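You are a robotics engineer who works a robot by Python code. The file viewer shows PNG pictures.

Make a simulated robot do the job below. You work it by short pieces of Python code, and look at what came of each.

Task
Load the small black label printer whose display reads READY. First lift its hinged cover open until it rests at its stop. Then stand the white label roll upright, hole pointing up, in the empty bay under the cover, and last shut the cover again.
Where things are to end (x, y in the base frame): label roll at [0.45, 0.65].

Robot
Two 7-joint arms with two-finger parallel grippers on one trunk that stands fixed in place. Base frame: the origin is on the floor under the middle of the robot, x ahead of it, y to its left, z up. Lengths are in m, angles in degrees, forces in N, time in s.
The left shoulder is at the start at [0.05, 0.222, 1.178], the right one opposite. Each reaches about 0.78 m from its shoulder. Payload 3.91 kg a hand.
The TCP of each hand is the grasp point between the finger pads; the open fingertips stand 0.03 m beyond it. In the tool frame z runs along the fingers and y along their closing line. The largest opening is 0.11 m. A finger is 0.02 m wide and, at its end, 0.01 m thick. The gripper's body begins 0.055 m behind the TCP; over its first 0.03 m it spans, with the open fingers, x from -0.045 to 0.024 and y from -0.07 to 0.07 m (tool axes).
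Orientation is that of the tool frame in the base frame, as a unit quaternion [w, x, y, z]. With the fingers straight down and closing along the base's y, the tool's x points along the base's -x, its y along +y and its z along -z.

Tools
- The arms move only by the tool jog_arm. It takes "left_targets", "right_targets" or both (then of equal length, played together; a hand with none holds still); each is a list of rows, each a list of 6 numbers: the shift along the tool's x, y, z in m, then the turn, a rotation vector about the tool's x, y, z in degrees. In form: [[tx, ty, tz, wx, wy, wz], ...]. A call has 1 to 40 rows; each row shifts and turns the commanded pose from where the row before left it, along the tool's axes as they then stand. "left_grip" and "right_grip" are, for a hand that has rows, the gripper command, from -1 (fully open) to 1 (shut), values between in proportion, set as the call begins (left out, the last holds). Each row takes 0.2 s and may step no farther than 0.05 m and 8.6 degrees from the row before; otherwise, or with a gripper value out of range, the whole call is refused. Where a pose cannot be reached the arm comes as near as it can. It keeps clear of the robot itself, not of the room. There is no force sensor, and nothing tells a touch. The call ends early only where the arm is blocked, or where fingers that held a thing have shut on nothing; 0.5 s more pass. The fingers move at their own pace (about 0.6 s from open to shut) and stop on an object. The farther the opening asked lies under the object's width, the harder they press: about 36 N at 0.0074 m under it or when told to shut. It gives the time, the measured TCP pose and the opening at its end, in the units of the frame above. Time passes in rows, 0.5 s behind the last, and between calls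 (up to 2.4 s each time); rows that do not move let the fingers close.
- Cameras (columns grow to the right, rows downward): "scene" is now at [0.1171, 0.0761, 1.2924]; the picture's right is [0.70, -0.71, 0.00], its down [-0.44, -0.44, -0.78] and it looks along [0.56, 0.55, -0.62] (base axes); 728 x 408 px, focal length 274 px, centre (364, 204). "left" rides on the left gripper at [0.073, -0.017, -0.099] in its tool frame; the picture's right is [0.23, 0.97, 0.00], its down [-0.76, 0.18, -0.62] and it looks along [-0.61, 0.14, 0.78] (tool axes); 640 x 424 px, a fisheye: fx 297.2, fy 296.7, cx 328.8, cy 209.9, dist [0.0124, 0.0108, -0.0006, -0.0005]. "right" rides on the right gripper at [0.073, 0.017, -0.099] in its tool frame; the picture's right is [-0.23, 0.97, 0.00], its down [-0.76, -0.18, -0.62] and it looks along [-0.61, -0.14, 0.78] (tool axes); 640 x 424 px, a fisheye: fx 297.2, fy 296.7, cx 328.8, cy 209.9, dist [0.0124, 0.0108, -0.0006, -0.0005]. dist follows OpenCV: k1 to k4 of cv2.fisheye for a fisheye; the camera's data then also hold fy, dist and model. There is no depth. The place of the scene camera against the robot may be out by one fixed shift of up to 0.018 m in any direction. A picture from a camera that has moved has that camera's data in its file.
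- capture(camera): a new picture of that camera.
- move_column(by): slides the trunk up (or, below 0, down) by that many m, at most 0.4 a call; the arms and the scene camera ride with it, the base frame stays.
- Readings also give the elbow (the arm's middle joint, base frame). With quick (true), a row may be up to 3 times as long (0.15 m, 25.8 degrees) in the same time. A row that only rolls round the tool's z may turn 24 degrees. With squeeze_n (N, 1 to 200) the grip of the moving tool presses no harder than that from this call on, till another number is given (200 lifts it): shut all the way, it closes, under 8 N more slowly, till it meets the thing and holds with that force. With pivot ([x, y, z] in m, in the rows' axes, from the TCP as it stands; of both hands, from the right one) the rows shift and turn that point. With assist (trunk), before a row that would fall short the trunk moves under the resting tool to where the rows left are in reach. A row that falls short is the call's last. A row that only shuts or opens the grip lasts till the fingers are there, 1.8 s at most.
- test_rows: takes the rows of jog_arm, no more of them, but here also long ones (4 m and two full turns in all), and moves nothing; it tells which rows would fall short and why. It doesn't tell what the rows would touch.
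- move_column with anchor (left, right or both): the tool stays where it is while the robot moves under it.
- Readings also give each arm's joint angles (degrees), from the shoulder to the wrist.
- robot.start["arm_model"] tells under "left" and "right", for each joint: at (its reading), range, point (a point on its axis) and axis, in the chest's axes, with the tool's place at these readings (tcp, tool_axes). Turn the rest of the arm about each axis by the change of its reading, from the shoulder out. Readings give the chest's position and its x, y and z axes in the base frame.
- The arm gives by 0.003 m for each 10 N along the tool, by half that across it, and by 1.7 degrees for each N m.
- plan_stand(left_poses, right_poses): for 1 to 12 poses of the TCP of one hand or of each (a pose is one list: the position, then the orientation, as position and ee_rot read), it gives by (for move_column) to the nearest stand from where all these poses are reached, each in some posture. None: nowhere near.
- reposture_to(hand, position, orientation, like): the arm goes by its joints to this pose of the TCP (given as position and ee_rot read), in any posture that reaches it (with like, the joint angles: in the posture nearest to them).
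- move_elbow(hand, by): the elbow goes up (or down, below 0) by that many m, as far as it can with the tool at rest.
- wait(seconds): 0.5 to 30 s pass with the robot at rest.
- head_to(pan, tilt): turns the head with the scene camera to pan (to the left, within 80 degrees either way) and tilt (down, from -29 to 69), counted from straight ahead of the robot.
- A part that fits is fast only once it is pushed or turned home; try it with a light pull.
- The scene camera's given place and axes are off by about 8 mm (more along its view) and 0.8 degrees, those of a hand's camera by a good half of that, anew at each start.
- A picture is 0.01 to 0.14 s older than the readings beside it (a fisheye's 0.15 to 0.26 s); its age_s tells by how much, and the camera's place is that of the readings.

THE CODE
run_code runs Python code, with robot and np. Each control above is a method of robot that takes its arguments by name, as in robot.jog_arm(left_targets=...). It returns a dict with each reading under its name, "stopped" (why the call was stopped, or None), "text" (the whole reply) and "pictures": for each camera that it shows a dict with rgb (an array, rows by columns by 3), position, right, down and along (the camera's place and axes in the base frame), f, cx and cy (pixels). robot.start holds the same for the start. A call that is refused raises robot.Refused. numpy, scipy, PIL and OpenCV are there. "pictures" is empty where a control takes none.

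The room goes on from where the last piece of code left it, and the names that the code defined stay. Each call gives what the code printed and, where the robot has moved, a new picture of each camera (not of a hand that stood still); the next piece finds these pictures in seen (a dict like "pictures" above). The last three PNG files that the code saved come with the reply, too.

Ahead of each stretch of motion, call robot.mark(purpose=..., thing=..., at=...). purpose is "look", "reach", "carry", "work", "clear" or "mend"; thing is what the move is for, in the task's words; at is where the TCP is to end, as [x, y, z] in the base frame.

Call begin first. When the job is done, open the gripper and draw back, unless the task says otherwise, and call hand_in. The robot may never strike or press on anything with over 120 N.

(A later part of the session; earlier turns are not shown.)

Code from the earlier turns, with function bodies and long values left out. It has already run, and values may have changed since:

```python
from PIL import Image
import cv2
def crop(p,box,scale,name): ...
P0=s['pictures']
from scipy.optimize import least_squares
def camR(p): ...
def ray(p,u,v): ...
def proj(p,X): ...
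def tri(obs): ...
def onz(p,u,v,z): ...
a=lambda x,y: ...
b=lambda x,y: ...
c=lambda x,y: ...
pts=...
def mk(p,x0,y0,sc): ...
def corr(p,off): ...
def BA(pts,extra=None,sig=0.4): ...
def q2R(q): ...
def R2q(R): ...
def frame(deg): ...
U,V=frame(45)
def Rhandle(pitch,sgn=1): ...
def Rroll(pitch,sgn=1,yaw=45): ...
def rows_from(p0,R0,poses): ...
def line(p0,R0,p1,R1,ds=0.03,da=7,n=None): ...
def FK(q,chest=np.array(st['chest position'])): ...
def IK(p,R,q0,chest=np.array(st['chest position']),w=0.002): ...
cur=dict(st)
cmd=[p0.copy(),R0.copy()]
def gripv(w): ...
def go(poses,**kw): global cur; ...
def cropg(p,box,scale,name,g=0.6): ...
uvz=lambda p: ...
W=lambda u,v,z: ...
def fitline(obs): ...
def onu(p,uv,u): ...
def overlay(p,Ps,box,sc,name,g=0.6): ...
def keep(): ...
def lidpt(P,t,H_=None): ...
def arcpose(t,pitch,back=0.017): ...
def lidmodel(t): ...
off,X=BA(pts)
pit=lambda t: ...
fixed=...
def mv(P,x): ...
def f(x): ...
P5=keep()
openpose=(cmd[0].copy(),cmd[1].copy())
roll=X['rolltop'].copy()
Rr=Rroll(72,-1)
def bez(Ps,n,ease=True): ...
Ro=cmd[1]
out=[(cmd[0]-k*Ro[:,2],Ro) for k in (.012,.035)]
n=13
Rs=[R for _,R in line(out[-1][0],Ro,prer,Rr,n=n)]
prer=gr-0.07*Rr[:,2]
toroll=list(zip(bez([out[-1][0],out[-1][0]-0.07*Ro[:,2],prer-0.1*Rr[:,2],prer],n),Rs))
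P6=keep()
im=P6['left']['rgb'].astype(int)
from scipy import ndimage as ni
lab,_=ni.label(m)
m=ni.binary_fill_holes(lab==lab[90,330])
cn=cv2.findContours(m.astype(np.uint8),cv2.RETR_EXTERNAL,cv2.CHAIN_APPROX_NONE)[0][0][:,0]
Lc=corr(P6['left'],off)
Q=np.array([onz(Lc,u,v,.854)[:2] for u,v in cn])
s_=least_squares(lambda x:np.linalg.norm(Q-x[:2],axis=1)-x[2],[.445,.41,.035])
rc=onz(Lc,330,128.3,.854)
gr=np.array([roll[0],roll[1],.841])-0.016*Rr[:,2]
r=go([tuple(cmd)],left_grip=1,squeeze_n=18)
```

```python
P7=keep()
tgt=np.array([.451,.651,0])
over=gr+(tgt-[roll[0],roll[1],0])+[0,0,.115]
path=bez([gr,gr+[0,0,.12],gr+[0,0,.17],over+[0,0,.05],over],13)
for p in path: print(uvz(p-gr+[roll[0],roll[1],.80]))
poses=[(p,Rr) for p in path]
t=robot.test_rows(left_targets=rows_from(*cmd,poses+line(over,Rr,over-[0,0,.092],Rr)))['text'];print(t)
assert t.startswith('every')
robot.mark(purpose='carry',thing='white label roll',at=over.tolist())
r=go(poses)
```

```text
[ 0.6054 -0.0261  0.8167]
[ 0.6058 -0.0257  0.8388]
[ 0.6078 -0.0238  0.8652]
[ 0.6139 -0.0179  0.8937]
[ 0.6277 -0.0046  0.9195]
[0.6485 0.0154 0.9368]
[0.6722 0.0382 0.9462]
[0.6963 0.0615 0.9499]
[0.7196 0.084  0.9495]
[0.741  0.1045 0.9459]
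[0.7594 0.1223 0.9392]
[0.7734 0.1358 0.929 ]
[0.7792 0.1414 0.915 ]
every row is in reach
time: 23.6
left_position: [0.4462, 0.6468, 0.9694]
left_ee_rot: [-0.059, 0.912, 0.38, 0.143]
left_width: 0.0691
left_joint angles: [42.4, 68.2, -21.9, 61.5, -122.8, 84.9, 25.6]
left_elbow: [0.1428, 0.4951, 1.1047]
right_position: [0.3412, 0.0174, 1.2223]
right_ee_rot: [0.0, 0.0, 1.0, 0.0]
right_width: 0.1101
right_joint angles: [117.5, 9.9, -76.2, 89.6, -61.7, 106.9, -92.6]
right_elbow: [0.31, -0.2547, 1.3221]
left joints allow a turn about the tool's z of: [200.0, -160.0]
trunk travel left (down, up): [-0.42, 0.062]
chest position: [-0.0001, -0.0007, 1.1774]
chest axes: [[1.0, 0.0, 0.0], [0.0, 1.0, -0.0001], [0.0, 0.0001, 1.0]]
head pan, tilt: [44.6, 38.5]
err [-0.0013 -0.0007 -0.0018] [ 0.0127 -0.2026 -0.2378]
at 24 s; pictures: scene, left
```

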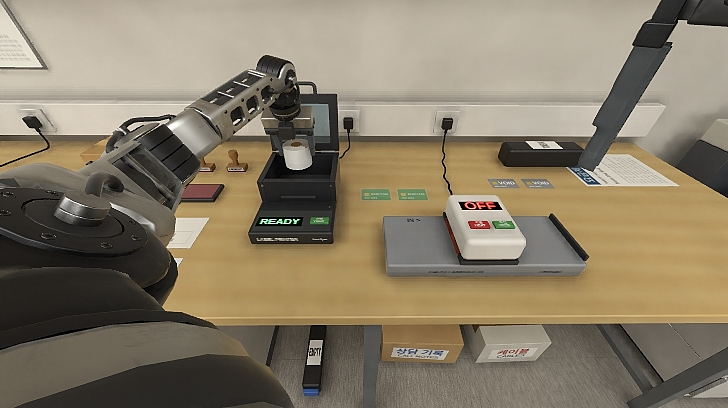

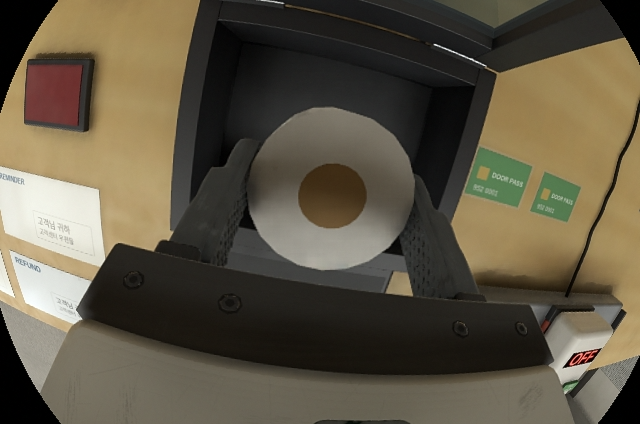

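```python
P8=keep()
overlay(P8['left'],fixed+[X['floorBL']],(160,0,600,290),3,'a.png',0.5)
pm=np.array(cur['left_position']);cc=pm-gr+[roll[0],roll[1],0]
ring=[cc+[.035*np.cos(t),.035*np.sin(t),z] for z in (.7995,.854) for t in np.linspace(0,6.28,24)]
overlay(P8['scene'],ring,(250,100,350,200),10,'b.png',0.7)
cropg(P7['left'],(160,0,600,290),3,'c.png',0.5)
```

```text
at 24 s; pictures: a.png, b.png, c.png
```

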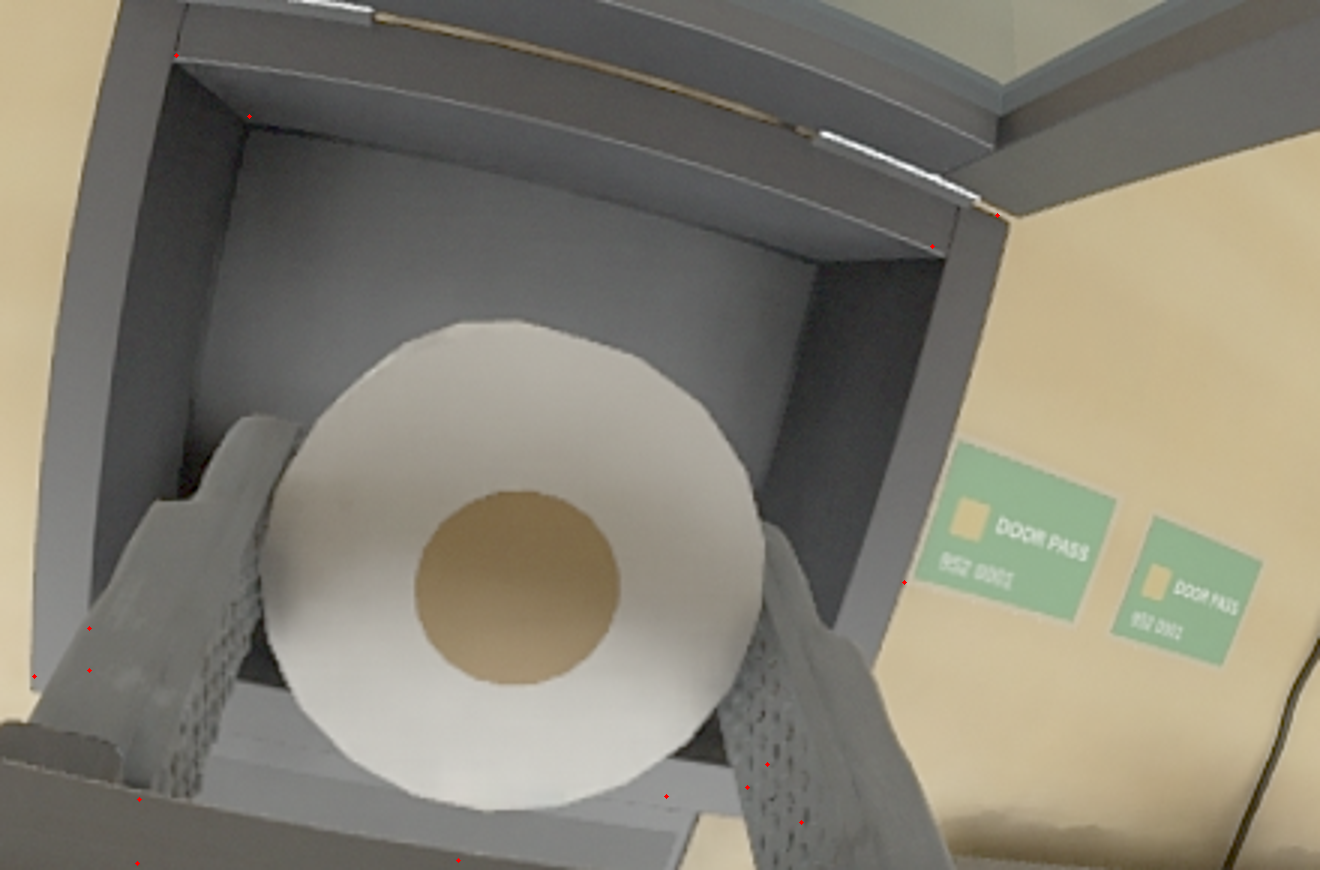

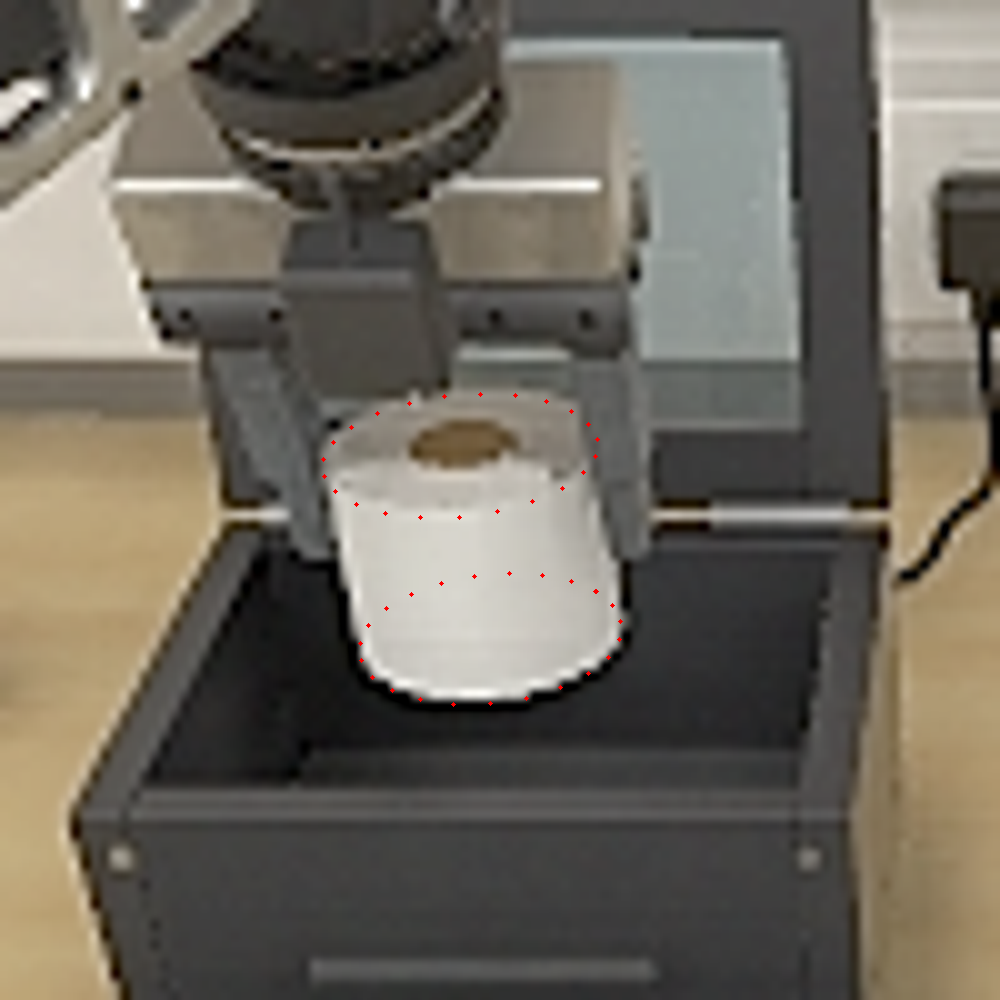

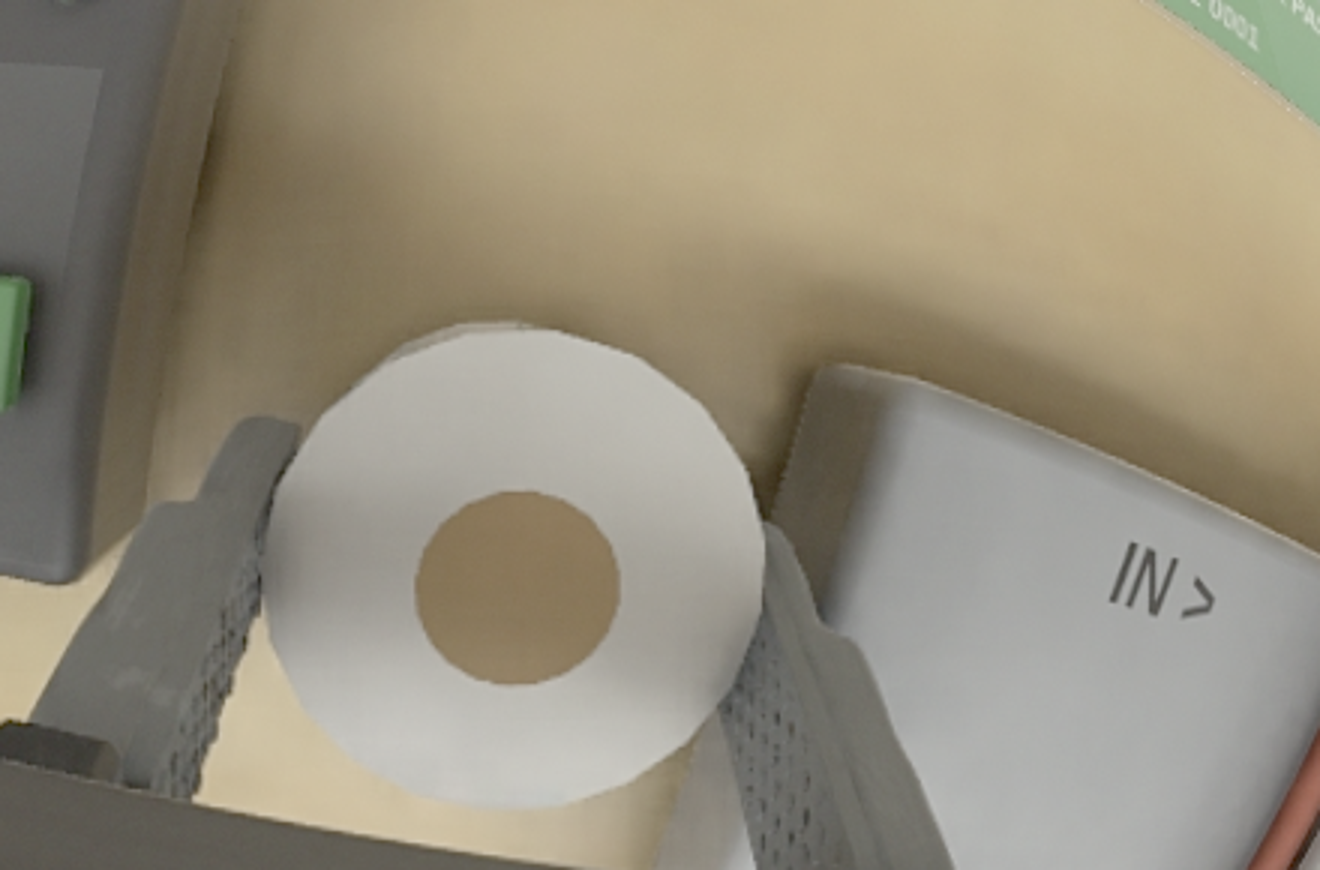

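```python
f8=mk(P8['left'],160,0,3);f5=mk(P5['left'],260,0,3);f6=mk(P6['left'],0,0,2)
pts['floorBL']+=[f8(247,125),f5(779,735)]
pts['floorBR']=[f8(818,262),f5(1027,341)]
pts['inBL']+=[f8(174,60),f5(701,791)]
pts['inBR']+=[f8(946,256),f5(1008,320)]
pts['rimBR']+=[f8(1009,222),f5(988,243)]
pts['rimFL']+=[f8(30,690),f5(966,1127)]
pts['card1_FL']+=[f8(913,584)];pts['card1_BL']+=[f8(958,435)];pts['card1_BR']+=[f8(1120,497)];pts['card1_FR']+=[f8(1076,627),f6(1119,70)]
pts['card2_FL']+=[f8(1108,636)];pts['card2_BL']+=[f8(1153,511)];pts['card2_BR']+=[f8(1265,561)];pts['card2_FR']+=[f8(1222,670)]
pts['card1_chip']+=[f8(971,519)];pts['card2_chip']+=[f8(1157,582)]
pts['rolltop']+=[f6(661,257.5)];pts['dispBR']+=[f6(285,90)];pts['dispFR']+=[f6(270,183)];pts['IN']+=[f6(985,280)];pts['off_FL']+=[f6(1217,502)]
import io,contextlib
with contextlib.redirect_stdout(io.StringIO()) as so: off,X=BA(pts,sig=0.5)
print('\n'.join(so.getvalue().split('\n')[:4]))
for k in X:
    if not k.startswith(('card2','off')): print(k,uvz(X[k]))
```

```text
cost 626.6923464828624
scene [ 0.0001  0.0044 -0.0089] [-0.2304  0.2802 -0.196 ]
left [ 0.001  -0.0013  0.0016] [ 0.2322 -0.1407 -0.5446]
right [0.0012 0.0054 0.0011] [-0.2595  0.1929  0.2736]
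rolltop [ 0.6064 -0.0257  0.8537]
btn [0.6247 0.0736 0.8439]
lidFL [0.7112 0.238  0.92  ]
lidBL [0.8656 0.238  0.9205]
lidBR [0.863  0.0393 0.9205]
screwR [0.7115 0.0513 0.8858]
screwL [0.7106 0.2288 0.8868]
screwdeck [0.6806 0.055  0.8418]
baseFR [0.5884 0.0416 0.8018]
baseFL [0.5859 0.2362 0.8042]
card1_FL [ 0.761  -0.0277  0.8005]
card1_BL [ 0.8187 -0.0277  0.8001]
card1_FR [ 0.7602 -0.1198  0.8   ]
handleR [0.7039 0.0994 0.9157]
card1_BR [ 0.8187 -0.1155  0.8001]
card1_chip [ 0.7907 -0.0451  0.8002]
gbtn [ 0.5328 -0.3179  0.9157]
rbtn [ 0.5341 -0.2682  0.9153]
IN [ 0.6309 -0.15    0.8383]
dispBR [0.642  0.1165 0.8395]
dispFR [0.6083 0.1163 0.8404]
winBL [0.8456 0.2154 0.9179]
slotR [0.7075 0.0943 0.8545]
slotL [0.7089 0.1861 0.8521]
dispBL [0.6414 0.2261 0.8408]
dispFL [0.6082 0.2254 0.8421]
rimFL [0.7105 0.2386 0.9012]
rimFR [0.7106 0.0392 0.9002]
rimBR [0.8693 0.0397 0.9007]
inFL [0.7261 0.2251 0.8983]
inFR [0.7253 0.0549 0.8991]
inBR [0.8554 0.0545 0.9014]
inBL [0.8565 0.2263 0.8974]
floorBL [0.8549 0.2247 0.8297]
floorBR [0.856  0.0541 0.8255]
at 24 s; pictures: none, as the robot has not moved
```

```python
pts['card2_FR'].append(pts['card1_FR'].pop())
with contextlib.redirect_stdout(io.StringIO()) as so: off,X=BA(pts,sig=0.5)
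print('\n'.join(l for i,l in enumerate(so.getvalue().split('\n')) if i<4 or l.startswith(('floor','in','rim','card1'))))
for k in X:
    if k.startswith(('floor','in','rim','card1','roll')): print(k,uvz(X[k]))
```

```text
cost 88.19485446855003
scene [ 0.0002  0.0054 -0.0075] [-0.1296  0.2469 -0.2984]
left [ 0.0011 -0.0015  0.0019] [ 0.1945 -0.118  -0.5612]
right [0.0015 0.0047 0.0025] [-0.3389  0.3252  0.2381]
card1_FL [0.5575 0.5188 0.8013] [0.0006 0.0005 0.0008] [[0.2, -0.2], [-0.1, -0.3], [0.1, -0.7], [0.2, -1.4], [-1.0, -0.3]]
card1_BL [0.5982 0.5596 0.8009] [0.0006 0.0005 0.0008] [[0.1, 0.4], [0.3, 0.4], [0.2, 0.2], [-0.0, 0.2]]
card1_FR [0.6207 0.457  0.8012] [0.0007 0.0007 0.0008] [[-0.1, -0.3], [-0.4, -0.0], [-0.4, -0.1], [-0.2, -0.2]]
card1_BR [0.6601 0.4977 0.8009] [0.0007 0.0006 0.0008] [[0.1, 0.4], [0.4, 0.1], [0.2, 0.3], [0.0, 0.2]]
card1_chip [0.5908 0.5276 0.801 ] [0.0006 0.0006 0.0008] [[0.2, -0.1], [0.1, -0.1], [0.2, -0.3], [0.1, 0.0]]
rimFL [0.3337 0.6711 0.9009] [0.0007 0.0005 0.0011] [[-0.0, 0.8], [-0.1, -0.3], [2.0, -1.0], [-0.0, 1.4]]
rimFR [0.4748 0.5303 0.9003] [0.0006 0.0004 0.0018] [[0.0, -0.0], [-0.0, 0.0]]
rimBR [0.5866 0.6428 0.9007] [0.0006 0.0003 0.0009] [[-0.1, -0.2], [0.3, -0.4], [-0.4, 0.6], [-0.4, -0.2]]
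inFL [0.3543 0.6726 0.898 ] [0.0007 0.0012 0.0018] [[-0.1, 0.1], [0.3, 0.1]]
inFR [0.4741 0.5518 0.8992] [0.0006 0.0005 0.0019] [[0.0, -0.1], [-0.3, 0.1]]
inBR [0.5664 0.6435 0.9013] [0.0005 0.0003 0.0009] [[-0.1, -0.3], [0.4, -0.6], [-0.4, 0.1], [-0.0, -0.0]]
inBL [0.4456 0.7655 0.8972] [0.0005 0.0007 0.0013] [[0.2, 0.6], [0.1, 0.3], [0.6, -0.4], [-0.1, 0.7]]
floorBL [0.4457 0.7632 0.8297] [0.0005 0.0007 0.0016] [[0.5, 0.6], [-0.3, -0.3], [0.7, -0.1], [-0.5, 0.1]]
floorBR [0.5671 0.6435 0.8255] [0.0007 0.0004 0.002 ] [[0.0, -0.1], [0.1, 0.0]]
rolltop [ 0.6065 -0.0258  0.8541]
card1_FL [ 0.7611 -0.0274  0.8013]
card1_BL [ 0.8187 -0.0273  0.8009]
card1_FR [ 0.7621 -0.1157  0.8012]
card1_BR [ 0.8187 -0.1149  0.8009]
card1_chip [ 0.7908 -0.0447  0.801 ]
rimFL [0.7105 0.2386 0.9009]
rimFR [0.7107 0.0392 0.9003]
rimBR [0.8693 0.0398 0.9007]
inFL [0.7261 0.2251 0.898 ]
inFR [0.7254 0.0549 0.8992]
inBR [0.8555 0.0545 0.9013]
inBL [0.8564 0.2262 0.8972]
floorBL [0.8548 0.2245 0.8297]
floorBR [0.856  0.0541 0.8255]
at 24 s; pictures: none, as the robot has not moved
```

```python
pl=over-[0,0,.115]+[0,0,.0298]
robot.mark(purpose='carry',thing='white label roll',at=pl.tolist())
r=go([(pl+[0,0,k],Rr) for k in (.07,.048,.027,.012,.004,0)])
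```

```text
time: 25.2
left_position: [0.4476, 0.648, 0.886]
left_ee_rot: [-0.059, 0.912, 0.38, 0.143]
left_width: 0.0691
left_joint angles: [34.7, 63.3, -21.4, 55.9, -124.2, 74.2, 24.8]
left_elbow: [0.1437, 0.485, 1.0733]
right_position: [0.341, 0.0172, 1.2224]
right_ee_rot: [0.0, 0.0, 1.0, 0.001]
right_width: 0.1101
right_joint angles: [117.6, 9.8, -76.2, 89.6, -61.7, 106.9, -92.6]
right_elbow: [0.31, -0.2547, 1.3221]
left joints allow a turn about the tool's z of: [200.0, -160.0]
trunk travel left (down, up): [-0.42, 0.062]
chest position: [-0.0002, -0.001, 1.1771]
chest axes: [[1.0, 0.0, 0.0001], [0.0, 1.0, 0.0002], [-0.0001, -0.0002, 1.0]]
head pan, tilt: [44.6, 38.5]
err [ 0.0001  0.0005 -0.    ] [ 0.0127 -0.2026 -0.2378]
at 25 s; pictures: scene, left
```

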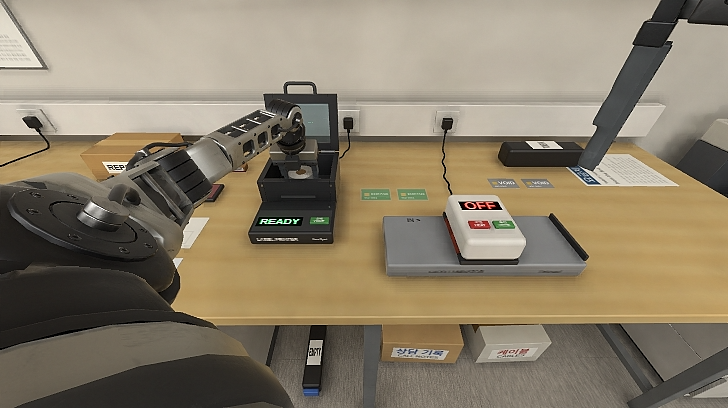

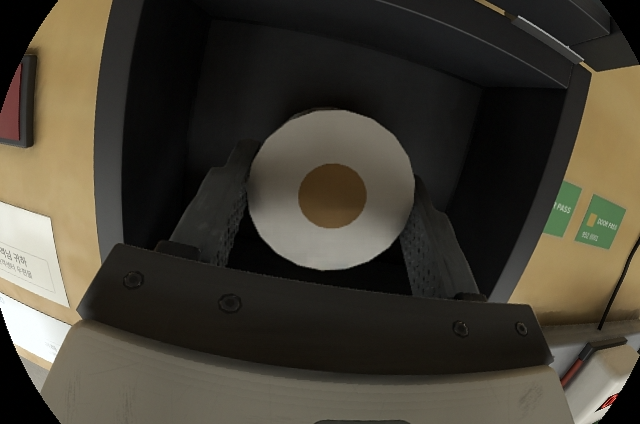

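```python
P9=keep()
overlay(P9['left'],[W(.8555,v,z) for v in (.0543,.225) for z in (.82,.83,.84,.90)],(150,0,600,200),3,'a.png',0.45)
H=np.array([.8695,.9015]);B0=np.array([.6825,.911])
up=[(pl+[0,0,k]-U*k*0.2,Rr) for k in (.012,.035,.065)]
Rc=Rhandle(34,-1)
hp=arcpose(99.7,34)
preh=hp[0]-0.04*Rc[:,2]
n=12
Rs=[R for _,R in line(up[-1][0],Rr,preh,Rc,n=n)]
tohandle=list(zip(bez([up[-1][0],up[-1][0]+[0,0,.11]-0.02*U,preh-0.09*Rc[:,2],preh],n),Rs))
pit=lambda t:34+(100-t)*0.09
close=[arcpose(t,pit(t)) for t in (97,92,85,77,69,61,53,45,37,29,22,15,9,4.5,1.5,0)]
test=up+tohandle+[hp]+close
print(len(test),robot.test_rows(left_targets=rows_from(*cmd,test))['text'])
# clearance of hand outline to the open cover
hand=np.array([[x,y,z] for x in (-.045,.03) for y in (-.08,0,.08) for z in (-.055,-.12)]+[[x,y,.03] for x in (-.01,.01) for y in (-.056,.056)]+[[.1,y,-.085] for y in (-.045,.01)])
for p,R in up+tohandle:
    Q=np.array([uvz(p+R@h) for h in hand]);L=np.array([lidpt(q[[0,2]],-100) for q in Q])
    dist=np.hypot(np.maximum(.677-L[:,0],0),np.maximum(.902-L[:,1],0))
    print(uvz(p),round(dist.min(),3),round(Q[:,2].min(),3))
rw=np.array(rows_from(*cmd,up+tohandle));print(np.linalg.norm(rw[:,:3],axis=1).max(),np.linalg.norm(rw[:,3:],axis=1).max())
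```

```text
32 every row is in reach
[0.7719 0.1414 0.898 ] 0.048 0.866
[0.7673 0.1414 0.921 ] 0.056 0.889
[0.7613 0.1414 0.951 ] 0.067 0.919
[0.7593 0.1414 0.9637] 0.074 0.928
[0.7575 0.1414 0.9808] 0.082 0.94
[0.7567 0.1413 1.0015] 0.09 0.957
[0.7577 0.1411 1.0247] 0.088 0.976
[0.7613 0.1408 1.0494] 0.085 0.997
[0.7681 0.1405 1.0743] 0.08 1.019
[0.7791 0.1401 1.0977] 0.072 1.04
[0.7949 0.1397 1.1169] 0.067 1.057
[0.8153 0.1393 1.1277] 0.065 1.066
[0.8358 0.1391 1.1281] 0.06 1.065
[0.852  0.139  1.1226] 0.053 1.059
[0.8631 0.139  1.1161] 0.039 1.053
0.03059411708155663 8.007039506124022
at 25 s; pictures: scene, a.png
```

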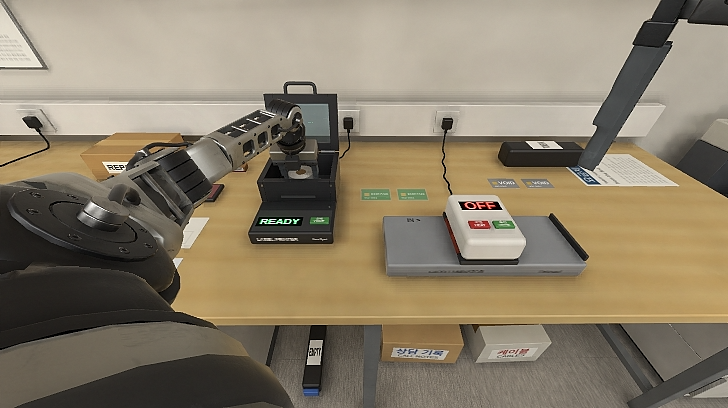

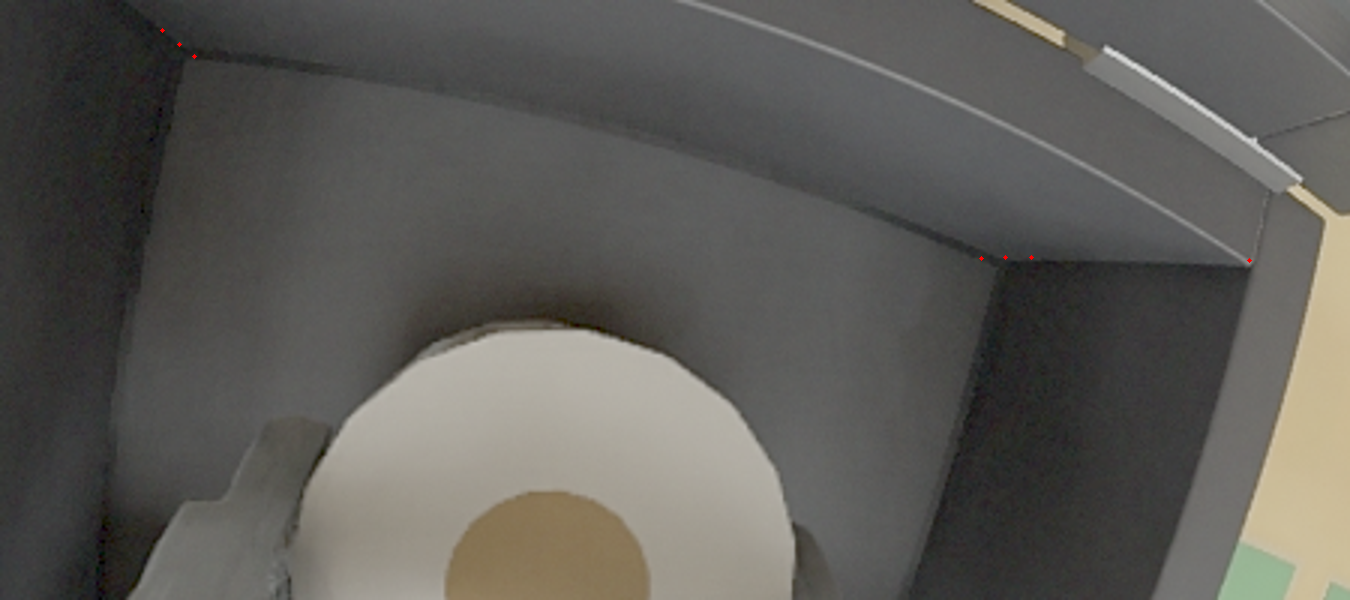

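```python
robot.mark(purpose='clear',thing='white label roll',at=up[-1][0].tolist())
r=go([tuple(cmd)],left_grip=gripv(0.088))
assert r['left_width']>0.08
r=go(up)
```

```text
time: 25.7
left_position: [0.4473, 0.6474, 0.8857]
left_ee_rot: [-0.059, 0.912, 0.38, 0.143]
left_width: 0.0882
left_joint angles: [34.6, 63.3, -21.5, 55.9, -124.2, 74.1, 24.8]
left_elbow: [0.1437, 0.485, 1.0733]
right_position: [0.3411, 0.0173, 1.2222]
right_ee_rot: [0.0, 0.0, 1.0, 0.0]
right_width: 0.1101
right_joint angles: [117.6, 9.8, -76.2, 89.6, -61.7, 106.9, -92.6]
right_elbow: [0.31, -0.2547, 1.3221]
left joints allow a turn about the tool's z of: [200.0, -160.0]
trunk travel left (down, up): [-0.42, 0.062]
chest position: [0.0007, -0.0007, 1.1771]
chest axes: [[1.0, 0.0, 0.0], [0.0, 1.0, 0.0], [0.0, 0.0, 1.0]]
head pan, tilt: [44.6, 38.5]
err [-0.0002 -0.0001 -0.0003] [ 0.0127 -0.2026 -0.2378]
time: 26.8
left_position: [0.4385, 0.6373, 0.9497]
left_ee_rot: [-0.06, 0.912, 0.38, 0.145]
left_width: 0.0882
left_joint angles: [34.7, 69.8, -19.6, 66.0, -120.7, 82.1, 29.0]
left_elbow: [0.13, 0.5004, 1.0972]
right_position: [0.3412, 0.0174, 1.2222]
right_ee_rot: [0.0, 0.0, 1.0, 0.0]
right_width: 0.1101
right_joint angles: [117.6, 9.8, -76.2, 89.6, -61.7, 106.9, -92.6]
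right_elbow: [0.31, -0.2547, 1.3221]
left joints allow a turn about the tool's z of: [200.0, -160.0]
trunk travel left (down, up): [-0.42, 0.062]
chest position: [0.0008, -0.0006, 1.1771]
chest axes: [[1.0, 0.0, -0.0001], [0.0, 1.0, -0.0001], [0.0001, 0.0001, 1.0]]
head pan, tilt: [44.6, 38.5]
err [ 0.0002 -0.001  -0.0013] [ 0.0307  0.0498 -0.2349]
at 27 s; pictures: scene, left
```

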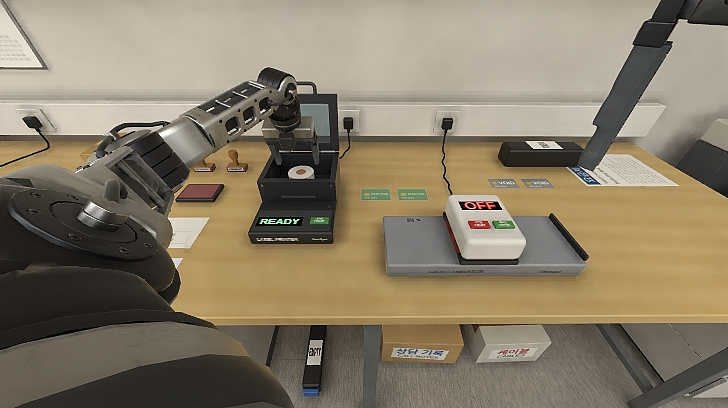

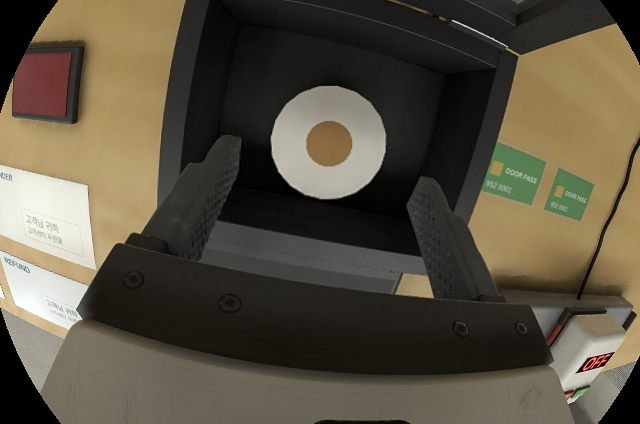

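```python
P10=keep()
rt,res=tri([(corr(P10['left'],off),(329,143.3)),(corr(P10['scene'],off),(300.3,171))]);print('roll top',rt,res)
assert np.linalg.norm(rt[:2]-[.45,.65])<0.008 and rt[2]<0.895
robot.mark(purpose='reach',thing='hinged cover of the label printer',at=preh.tolist())
r=go(tohandle,left_grip=gripv(0.021))
```

```text
roll top [0.452  0.6498 0.8881] [array([-1.3,  0.1]), array([ 0.3, -0.1])]
time: 29.7
left_position: [0.5117, 0.7087, 1.114]
left_ee_rot: [-0.435, 0.815, -0.339, 0.18]
left_width: 0.0234
left_joint angles: [54.9, 72.5, -30.1, 65.2, -138.7, 59.3, -58.0]
left_elbow: [0.1409, 0.5063, 1.1367]
right_position: [0.3412, 0.0173, 1.2223]
right_ee_rot: [0.0, 0.0, 1.0, 0.001]
right_width: 0.1101
right_joint angles: [117.6, 9.9, -76.2, 89.6, -61.7, 106.9, -92.6]
right_elbow: [0.31, -0.2547, 1.3221]
left joints allow a turn about the tool's z of: [120.0, -250.0]
trunk travel left (down, up): [-0.42, 0.062]
chest position: [0.0007, -0.0007, 1.1771]
chest axes: [[1.0, 0.0, 0.0], [0.0, 1.0, 0.0], [0.0, 0.0, 1.0]]
head pan, tilt: [44.6, 38.5]
err [-0.0003  0.0001 -0.0021] [0.1452 0.0533 0.1414]
at 30 s; pictures: scene, left
```

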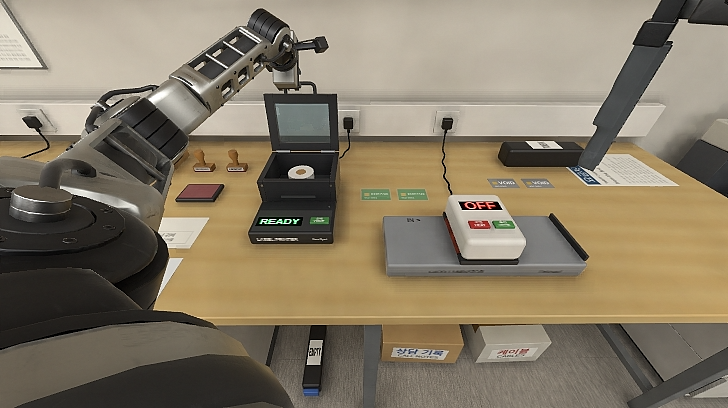

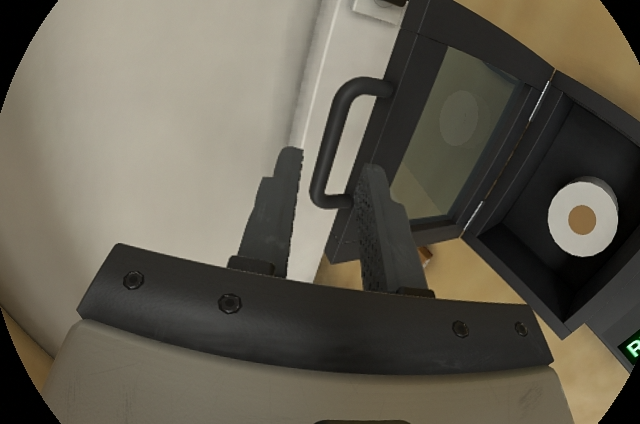

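```python
P11=keep()
overlay(P11['left'],lidmodel(100)+fixed,(260,0,640,400),3,'a.png',0.5)
```

```text
at 30 s; pictures: a.png
```

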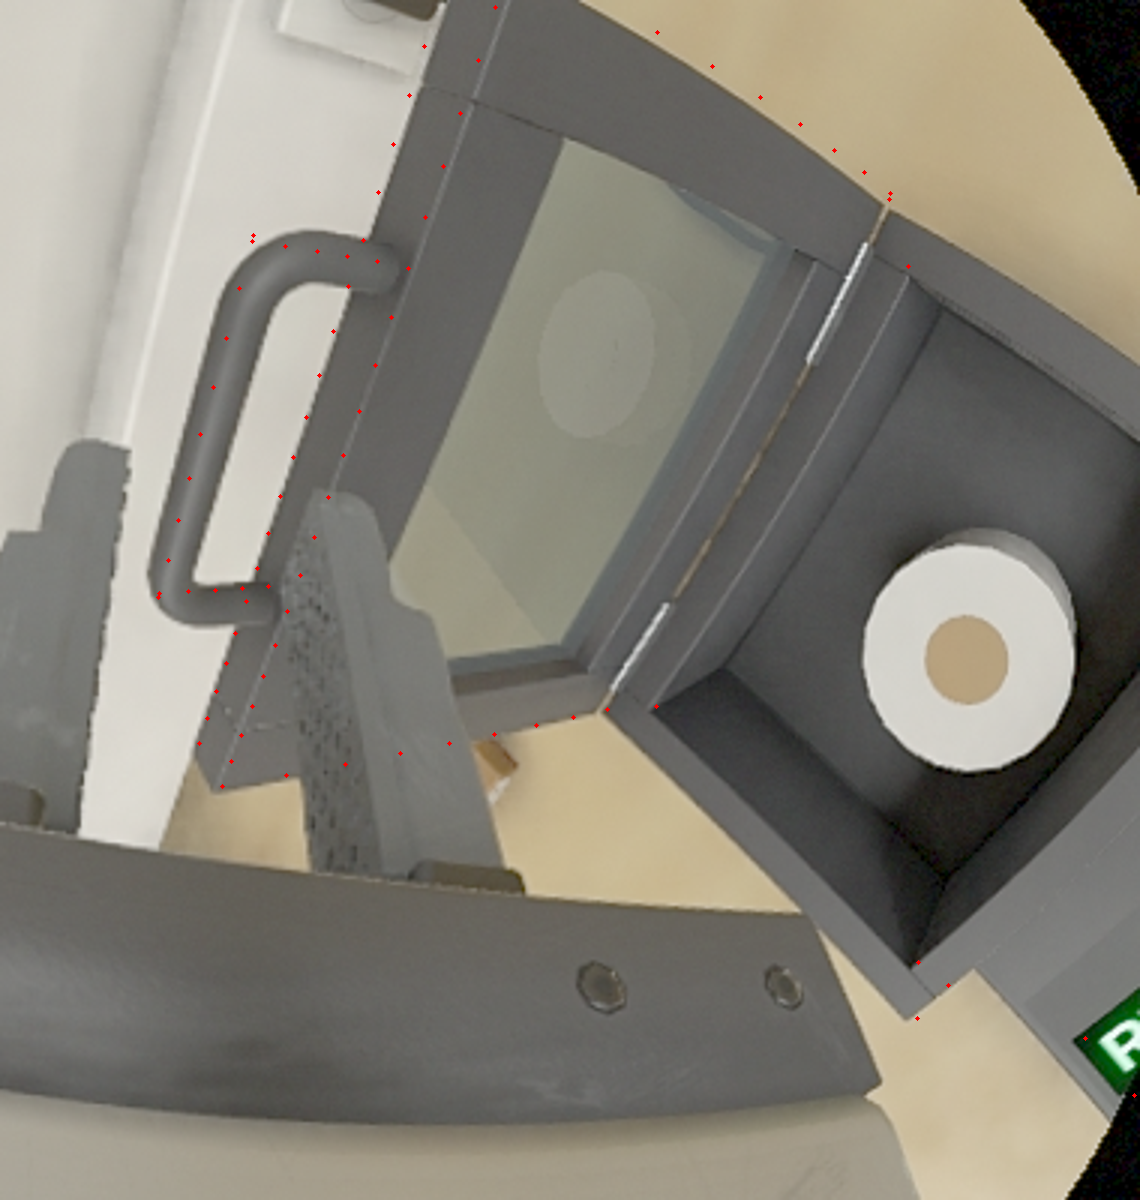

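```python
c_=robot.capture(camera='left');print(c_['text'])
Image.fromarray(c_['pictures']['left']['rgb']).save('a.png')
print(hp[0],openpose[0])
```

```text
taken
[0.5355 0.7321 1.0937] [0.5344 0.731  1.0941]
at 30 s; pictures: a.png
```

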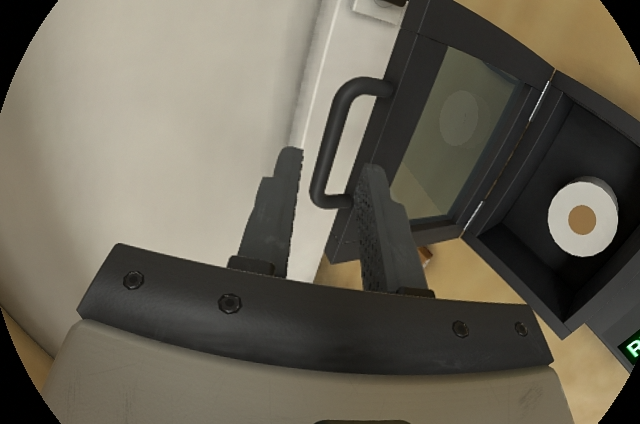

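```python
hp=(arcpose(99.5,34)[0]+[0,0,.0008],Rc)
robot.mark(purpose='reach',thing='hinged cover of the label printer',at=hp[0].tolist())
r=go([(hp[0]-k*Rc[:,2],Rc) for k in (.028,.015,.005,0)])
assert r['stopped'] is None and np.linalg.norm(np.array(r['left_position'])-hp[0])<0.004
r=go([tuple(cmd)],left_grip=1,squeeze_n=9)
```

```text
time: 30.9
left_position: [0.5347, 0.7314, 1.0948]
left_ee_rot: [-0.433, 0.816, -0.338, 0.182]
left_width: 0.0203
left_joint angles: [61.4, 65.2, -31.4, 51.0, -141.1, 53.7, -65.7]
left_elbow: [0.1747, 0.485, 1.1299]
right_position: [0.3411, 0.0173, 1.2223]
right_ee_rot: [0.0, 0.0, 1.0, 0.0]
right_width: 0.1101
right_joint angles: [117.6, 9.9, -76.2, 89.6, -61.7, 106.9, -92.6]
right_elbow: [0.31, -0.2547, 1.3221]
left joints allow a turn about the tool's z of: [110.0, -250.0]
trunk travel left (down, up): [-0.42, 0.062]
chest position: [0.0006, -0.0007, 1.1771]
chest axes: [[1.0, 0.0, 0.0001], [0.0, 1.0, 0.0], [-0.0001, 0.0, 1.0]]
head pan, tilt: [44.6, 38.5]
err [-0.0003 -0.0002  0.0001] [ 0.0066  0.2473 -0.1313]
time: 32.0
left_position: [0.5336, 0.7305, 1.0934]
left_ee_rot: [-0.433, 0.815, -0.34, 0.18]
left_width: 0.0094
left_joint angles: [61.5, 65.2, -31.5, 50.9, -141.1, 53.9, -66.0]
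left_elbow: [0.1759, 0.4874, 1.1292]
right_position: [0.3411, 0.0173, 1.2223]
right_ee_rot: [0.0, 0.0, 1.0, 0.0]
right_width: 0.1101
right_joint angles: [117.6, 9.8, -76.2, 89.6, -61.7, 106.9, -92.6]
right_elbow: [0.31, -0.2547, 1.3221]
left joints allow a turn about the tool's z of: [110.0, -250.0]
trunk travel left (down, up): [-0.42, 0.062]
chest position: [0.0006, -0.0008, 1.1771]
chest axes: [[1.0, 0.0, 0.0001], [0.0, 1.0, 0.0001], [-0.0001, -0.0001, 1.0]]
head pan, tilt: [44.6, 38.5]
err [-0.0014 -0.0011 -0.0013] [-0.0623  0.1804  0.1938]
at 32 s; pictures: scene, left
```

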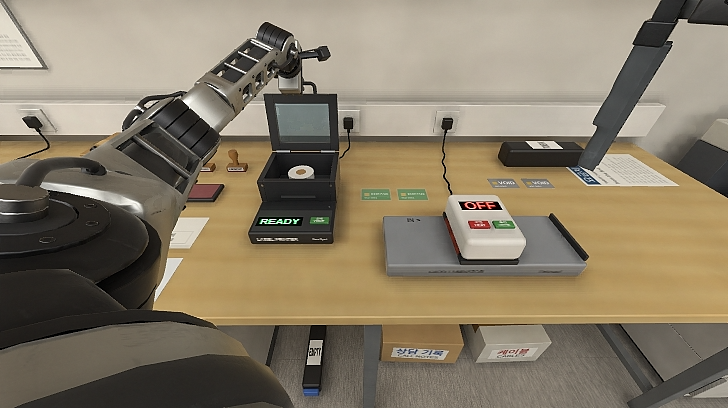

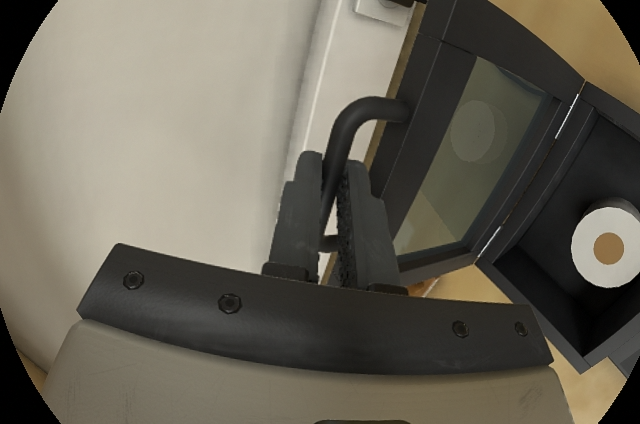

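```python
H=np.array([.8688,.9018])
close=[arcpose(t,pit(t)) for t in (97,92,86,79,72,65,58,51,44,37,30,23,17,11.5,7,3.5,1.3,0)]
t=robot.test_rows(left_targets=rows_from(*cmd,close))['text'];print(t)
assert t.startswith('every')
robot.mark(purpose='work',thing='hinged cover of the label printer',at=close[-1][0].tolist())
r=go(close)
```

```text
every row is in reach
time: 36.0
left_position: [0.376, 0.571, 0.9247]
left_ee_rot: [-0.37, 0.848, -0.346, 0.154]
left_width: 0.0093
left_joint angles: [28.2, 100.1, -61.4, 111.8, -154.1, 47.4, 10.6]
left_elbow: [0.0434, 0.5161, 1.2141]
right_position: [0.3397, 0.0175, 1.223]
right_ee_rot: [0.0, 0.0, 1.0, 0.001]
right_width: 0.1101
right_joint angles: [117.6, 9.9, -76.2, 89.6, -61.7, 106.9, -92.6]
right_elbow: [0.31, -0.2547, 1.3221]
left joints allow a turn about the tool's z of: [210.0, -170.0]
trunk travel left (down, up): [-0.42, 0.062]
chest position: [0.0003, -0.0011, 1.1772]
chest axes: [[1.0, 0.0, 0.0005], [0.0, 1.0, 0.0005], [-0.0005, -0.0005, 1.0]]
head pan, tilt: [44.6, 38.5]
err [ 0.0005 -0.0011  0.0021] [ 0.2672 -0.1499 -0.5414]
at 36 s; pictures: scene, left
```

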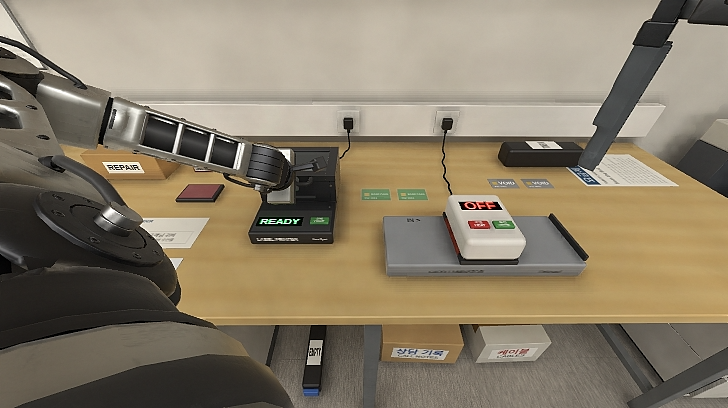

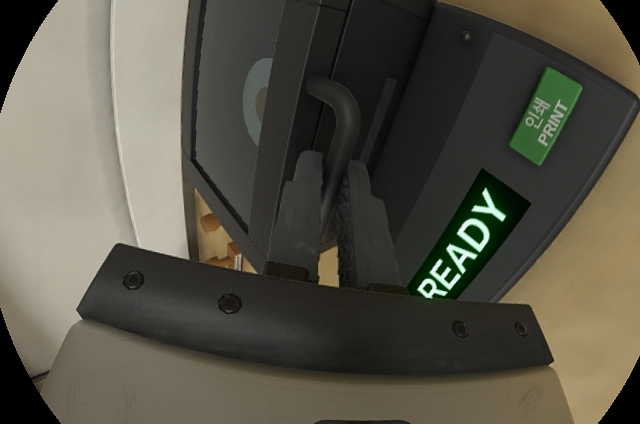

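```python
P12=keep()
cropg(P12['left'],(180,0,560,290),4,'a.png')
```

```text
at 36 s; pictures: a.png
```

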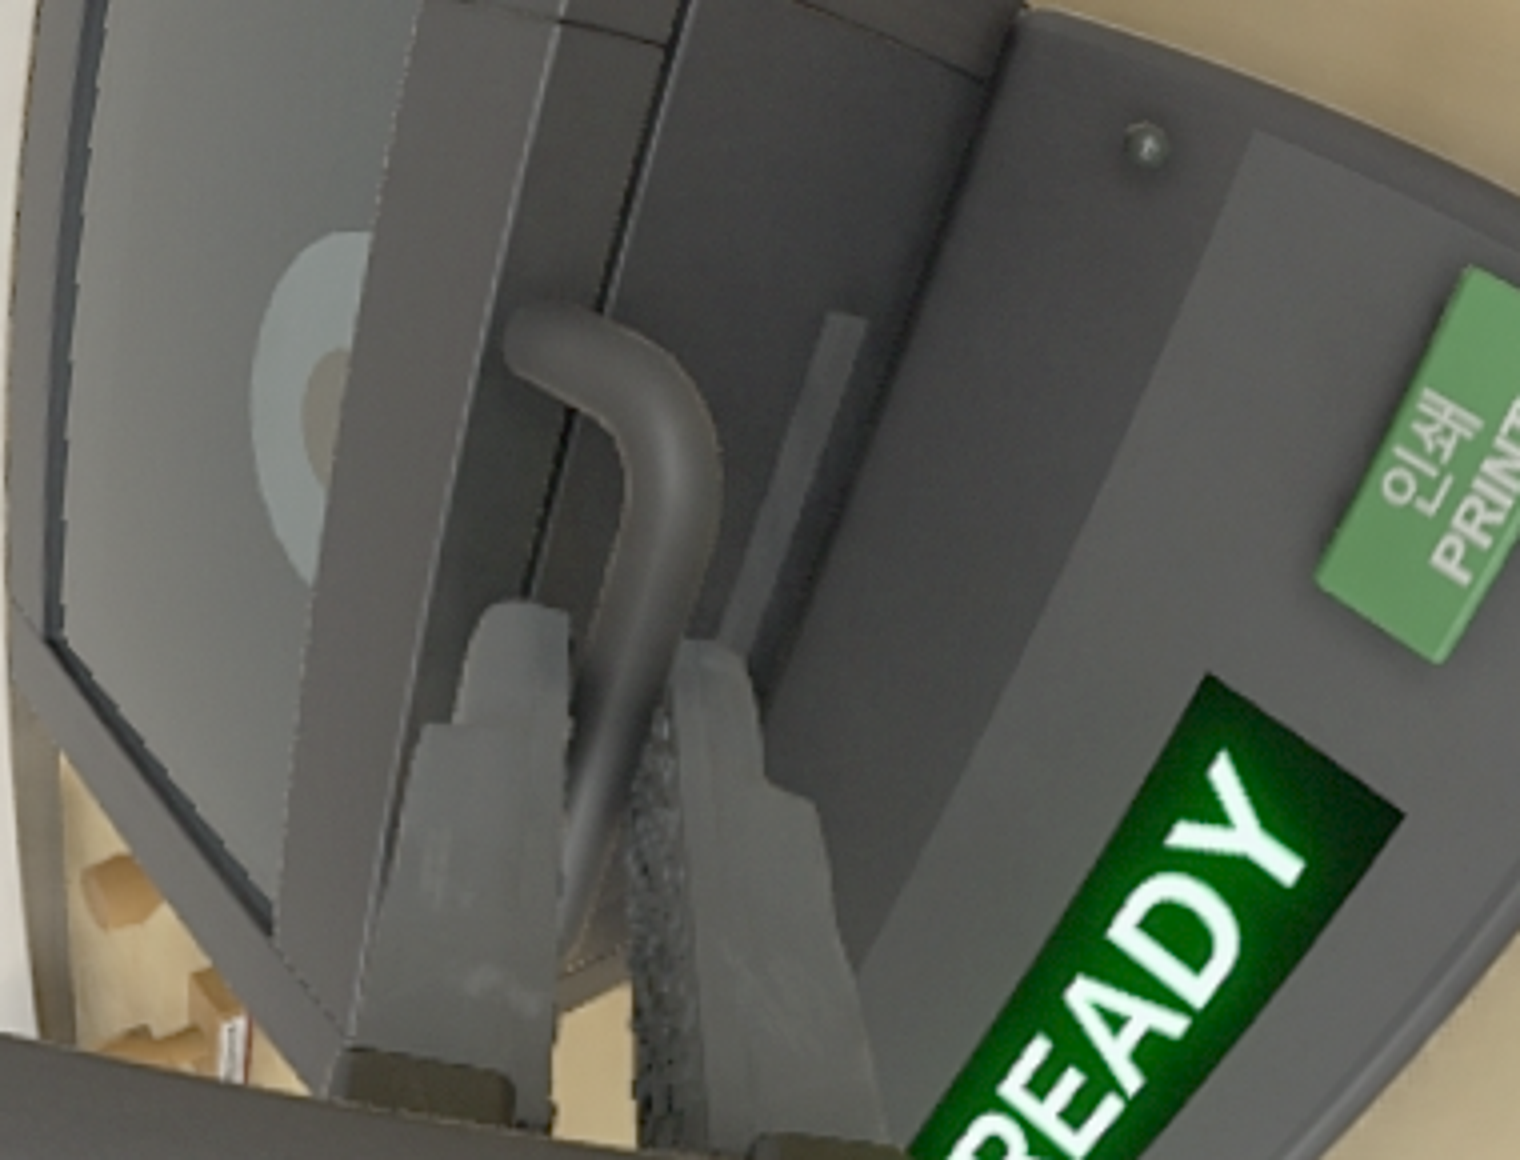

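```python
pc,Rk=cmd
o1=[(pc-k*Rk[:,2]+[0,0,.001],Rk) for k in (.012,.038)]
o2=[(pc-k*Rk[:,2]+[0,0,h],Rk) for k,h in ((.062,.012),(.078,.036),(.087,.064),(.09,.088),(.09,.10))]
t=robot.test_rows(left_targets=rows_from(*cmd,o1+o2))['text'];print(t)
assert t.startswith('every')
robot.mark(purpose='clear',thing='hinged cover of the label printer',at=o2[-1][0].tolist())
r=go([tuple(cmd)],left_grip=gripv(0.026),squeeze_n=200)
assert r['left_width']>0.02
r=go(o1)
r=go(o2,left_grip=-1)
```

```text
every row is in reach
time: 36.7
left_position: [0.3749, 0.5723, 0.923]
left_ee_rot: [-0.365, 0.849, -0.35, 0.155]
left_width: 0.0259
left_joint angles: [28.1, 100.2, -61.5, 111.7, -153.6, 46.6, 10.0]
left_elbow: [0.044, 0.517, 1.2144]
right_position: [0.3401, 0.0178, 1.2228]
right_ee_rot: [0.0, 0.0, 1.0, 0.001]
right_width: 0.1101
right_joint angles: [117.6, 9.8, -76.2, 89.5, -61.7, 106.9, -92.6]
right_elbow: [0.31, -0.2547, 1.3221]
left joints allow a turn about the tool's z of: [210.0, -170.0]
trunk travel left (down, up): [-0.42, 0.062]
chest position: [0.0006, -0.0008, 1.1771]
chest axes: [[1.0, 0.0, 0.0001], [0.0, 1.0, 0.0001], [-0.0001, -0.0001, 1.0]]
head pan, tilt: [44.6, 38.5]
err [-0.0006  0.0002  0.0004] [-0.2902  0.2996 -0.3227]
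time: 37.5
left_position: [0.3554, 0.5532, 0.9485]
left_ee_rot: [-0.366, 0.848, -0.35, 0.154]
left_width: 0.0259
left_joint angles: [29.0, 106.6, -61.6, 120.3, -152.4, 49.0, 12.4]
left_elbow: [0.0248, 0.5106, 1.2407]
right_position: [0.3402, 0.018, 1.2228]
right_ee_rot: [0.0, 0.0, 1.0, 0.0]
right_width: 0.1101
right_joint angles: [117.6, 9.8, -76.2, 89.5, -61.7, 106.9, -92.6]
right_elbow: [0.31, -0.2547, 1.3221]
left joints allow a turn about the tool's z of: [220.0, -170.0]
trunk travel left (down, up): [-0.42, 0.062]
chest position: [0.0008, -0.0006, 1.1771]
chest axes: [[1.0, 0.0, -0.0001], [0.0, 1.0, -0.0001], [0.0001, 0.0001, 1.0]]
head pan, tilt: [44.6, 38.5]
err [-0.0005  0.0008 -0.001 ] [-0.1912  0.18   -0.223 ]
time: 38.8
left_position: [0.3279, 0.5245, 1.0842]
left_ee_rot: [-0.367, 0.848, -0.351, 0.152]
left_width: 0.1099
left_joint angles: [32.2, 128.1, -45.9, 131.9, -123.2, 49.6, -1.4]
left_elbow: [-0.0294, 0.4638, 1.3311]
right_position: [0.34, 0.018, 1.2228]
right_ee_rot: [0.0, 0.0, 1.0, 0.0]
right_width: 0.1101
right_joint angles: [117.6, 9.8, -76.2, 89.5, -61.7, 106.9, -92.6]
right_elbow: [0.31, -0.2547, 1.3221]
left joints allow a turn about the tool's z of: [190.0, -190.0]
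trunk travel left (down, up): [-0.42, 0.062]
chest position: [0.0006, -0.0007, 1.1771]
chest axes: [[1.0, 0.0, 0.0001], [0.0, 1.0, 0.0], [-0.0001, 0.0, 1.0]]
head pan, tilt: [44.6, 38.5]
err [-0.0011 -0.0011  0.0002] [-0.192  -0.0123 -0.0239]
at 39 s; pictures: scene, left
```

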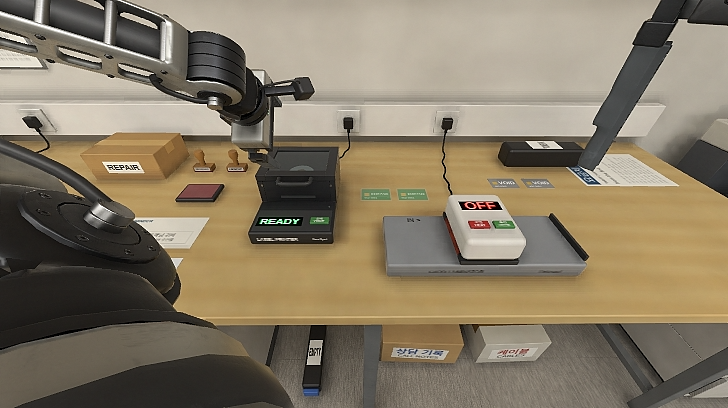

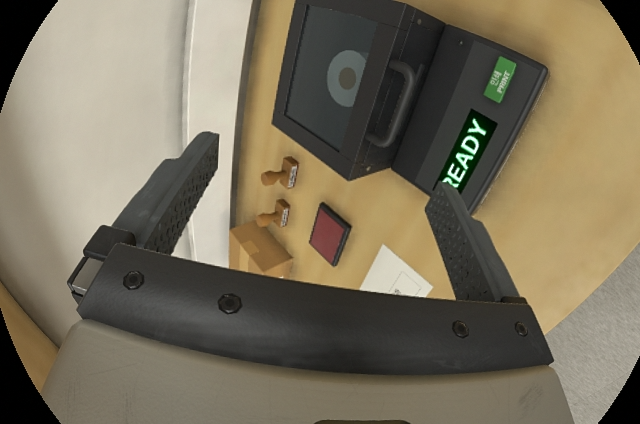

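```python
P13=keep()
box=(70,110,610,290)
ims=[Image.fromarray(p['scene']['rgb']).crop(box).resize((1620,540),Image.BICUBIC) for p in (P0,P13)]
Image.fromarray(np.vstack([np.array(i) for i in ims])).save('a.png')
overlay(P13['left'],lidmodel(0)+fixed+[np.array([.45,.65,.884])],(240,0,640,320),3,'b.png',0.6)
```

```text
at 39 s; pictures: a.png, b.png
```

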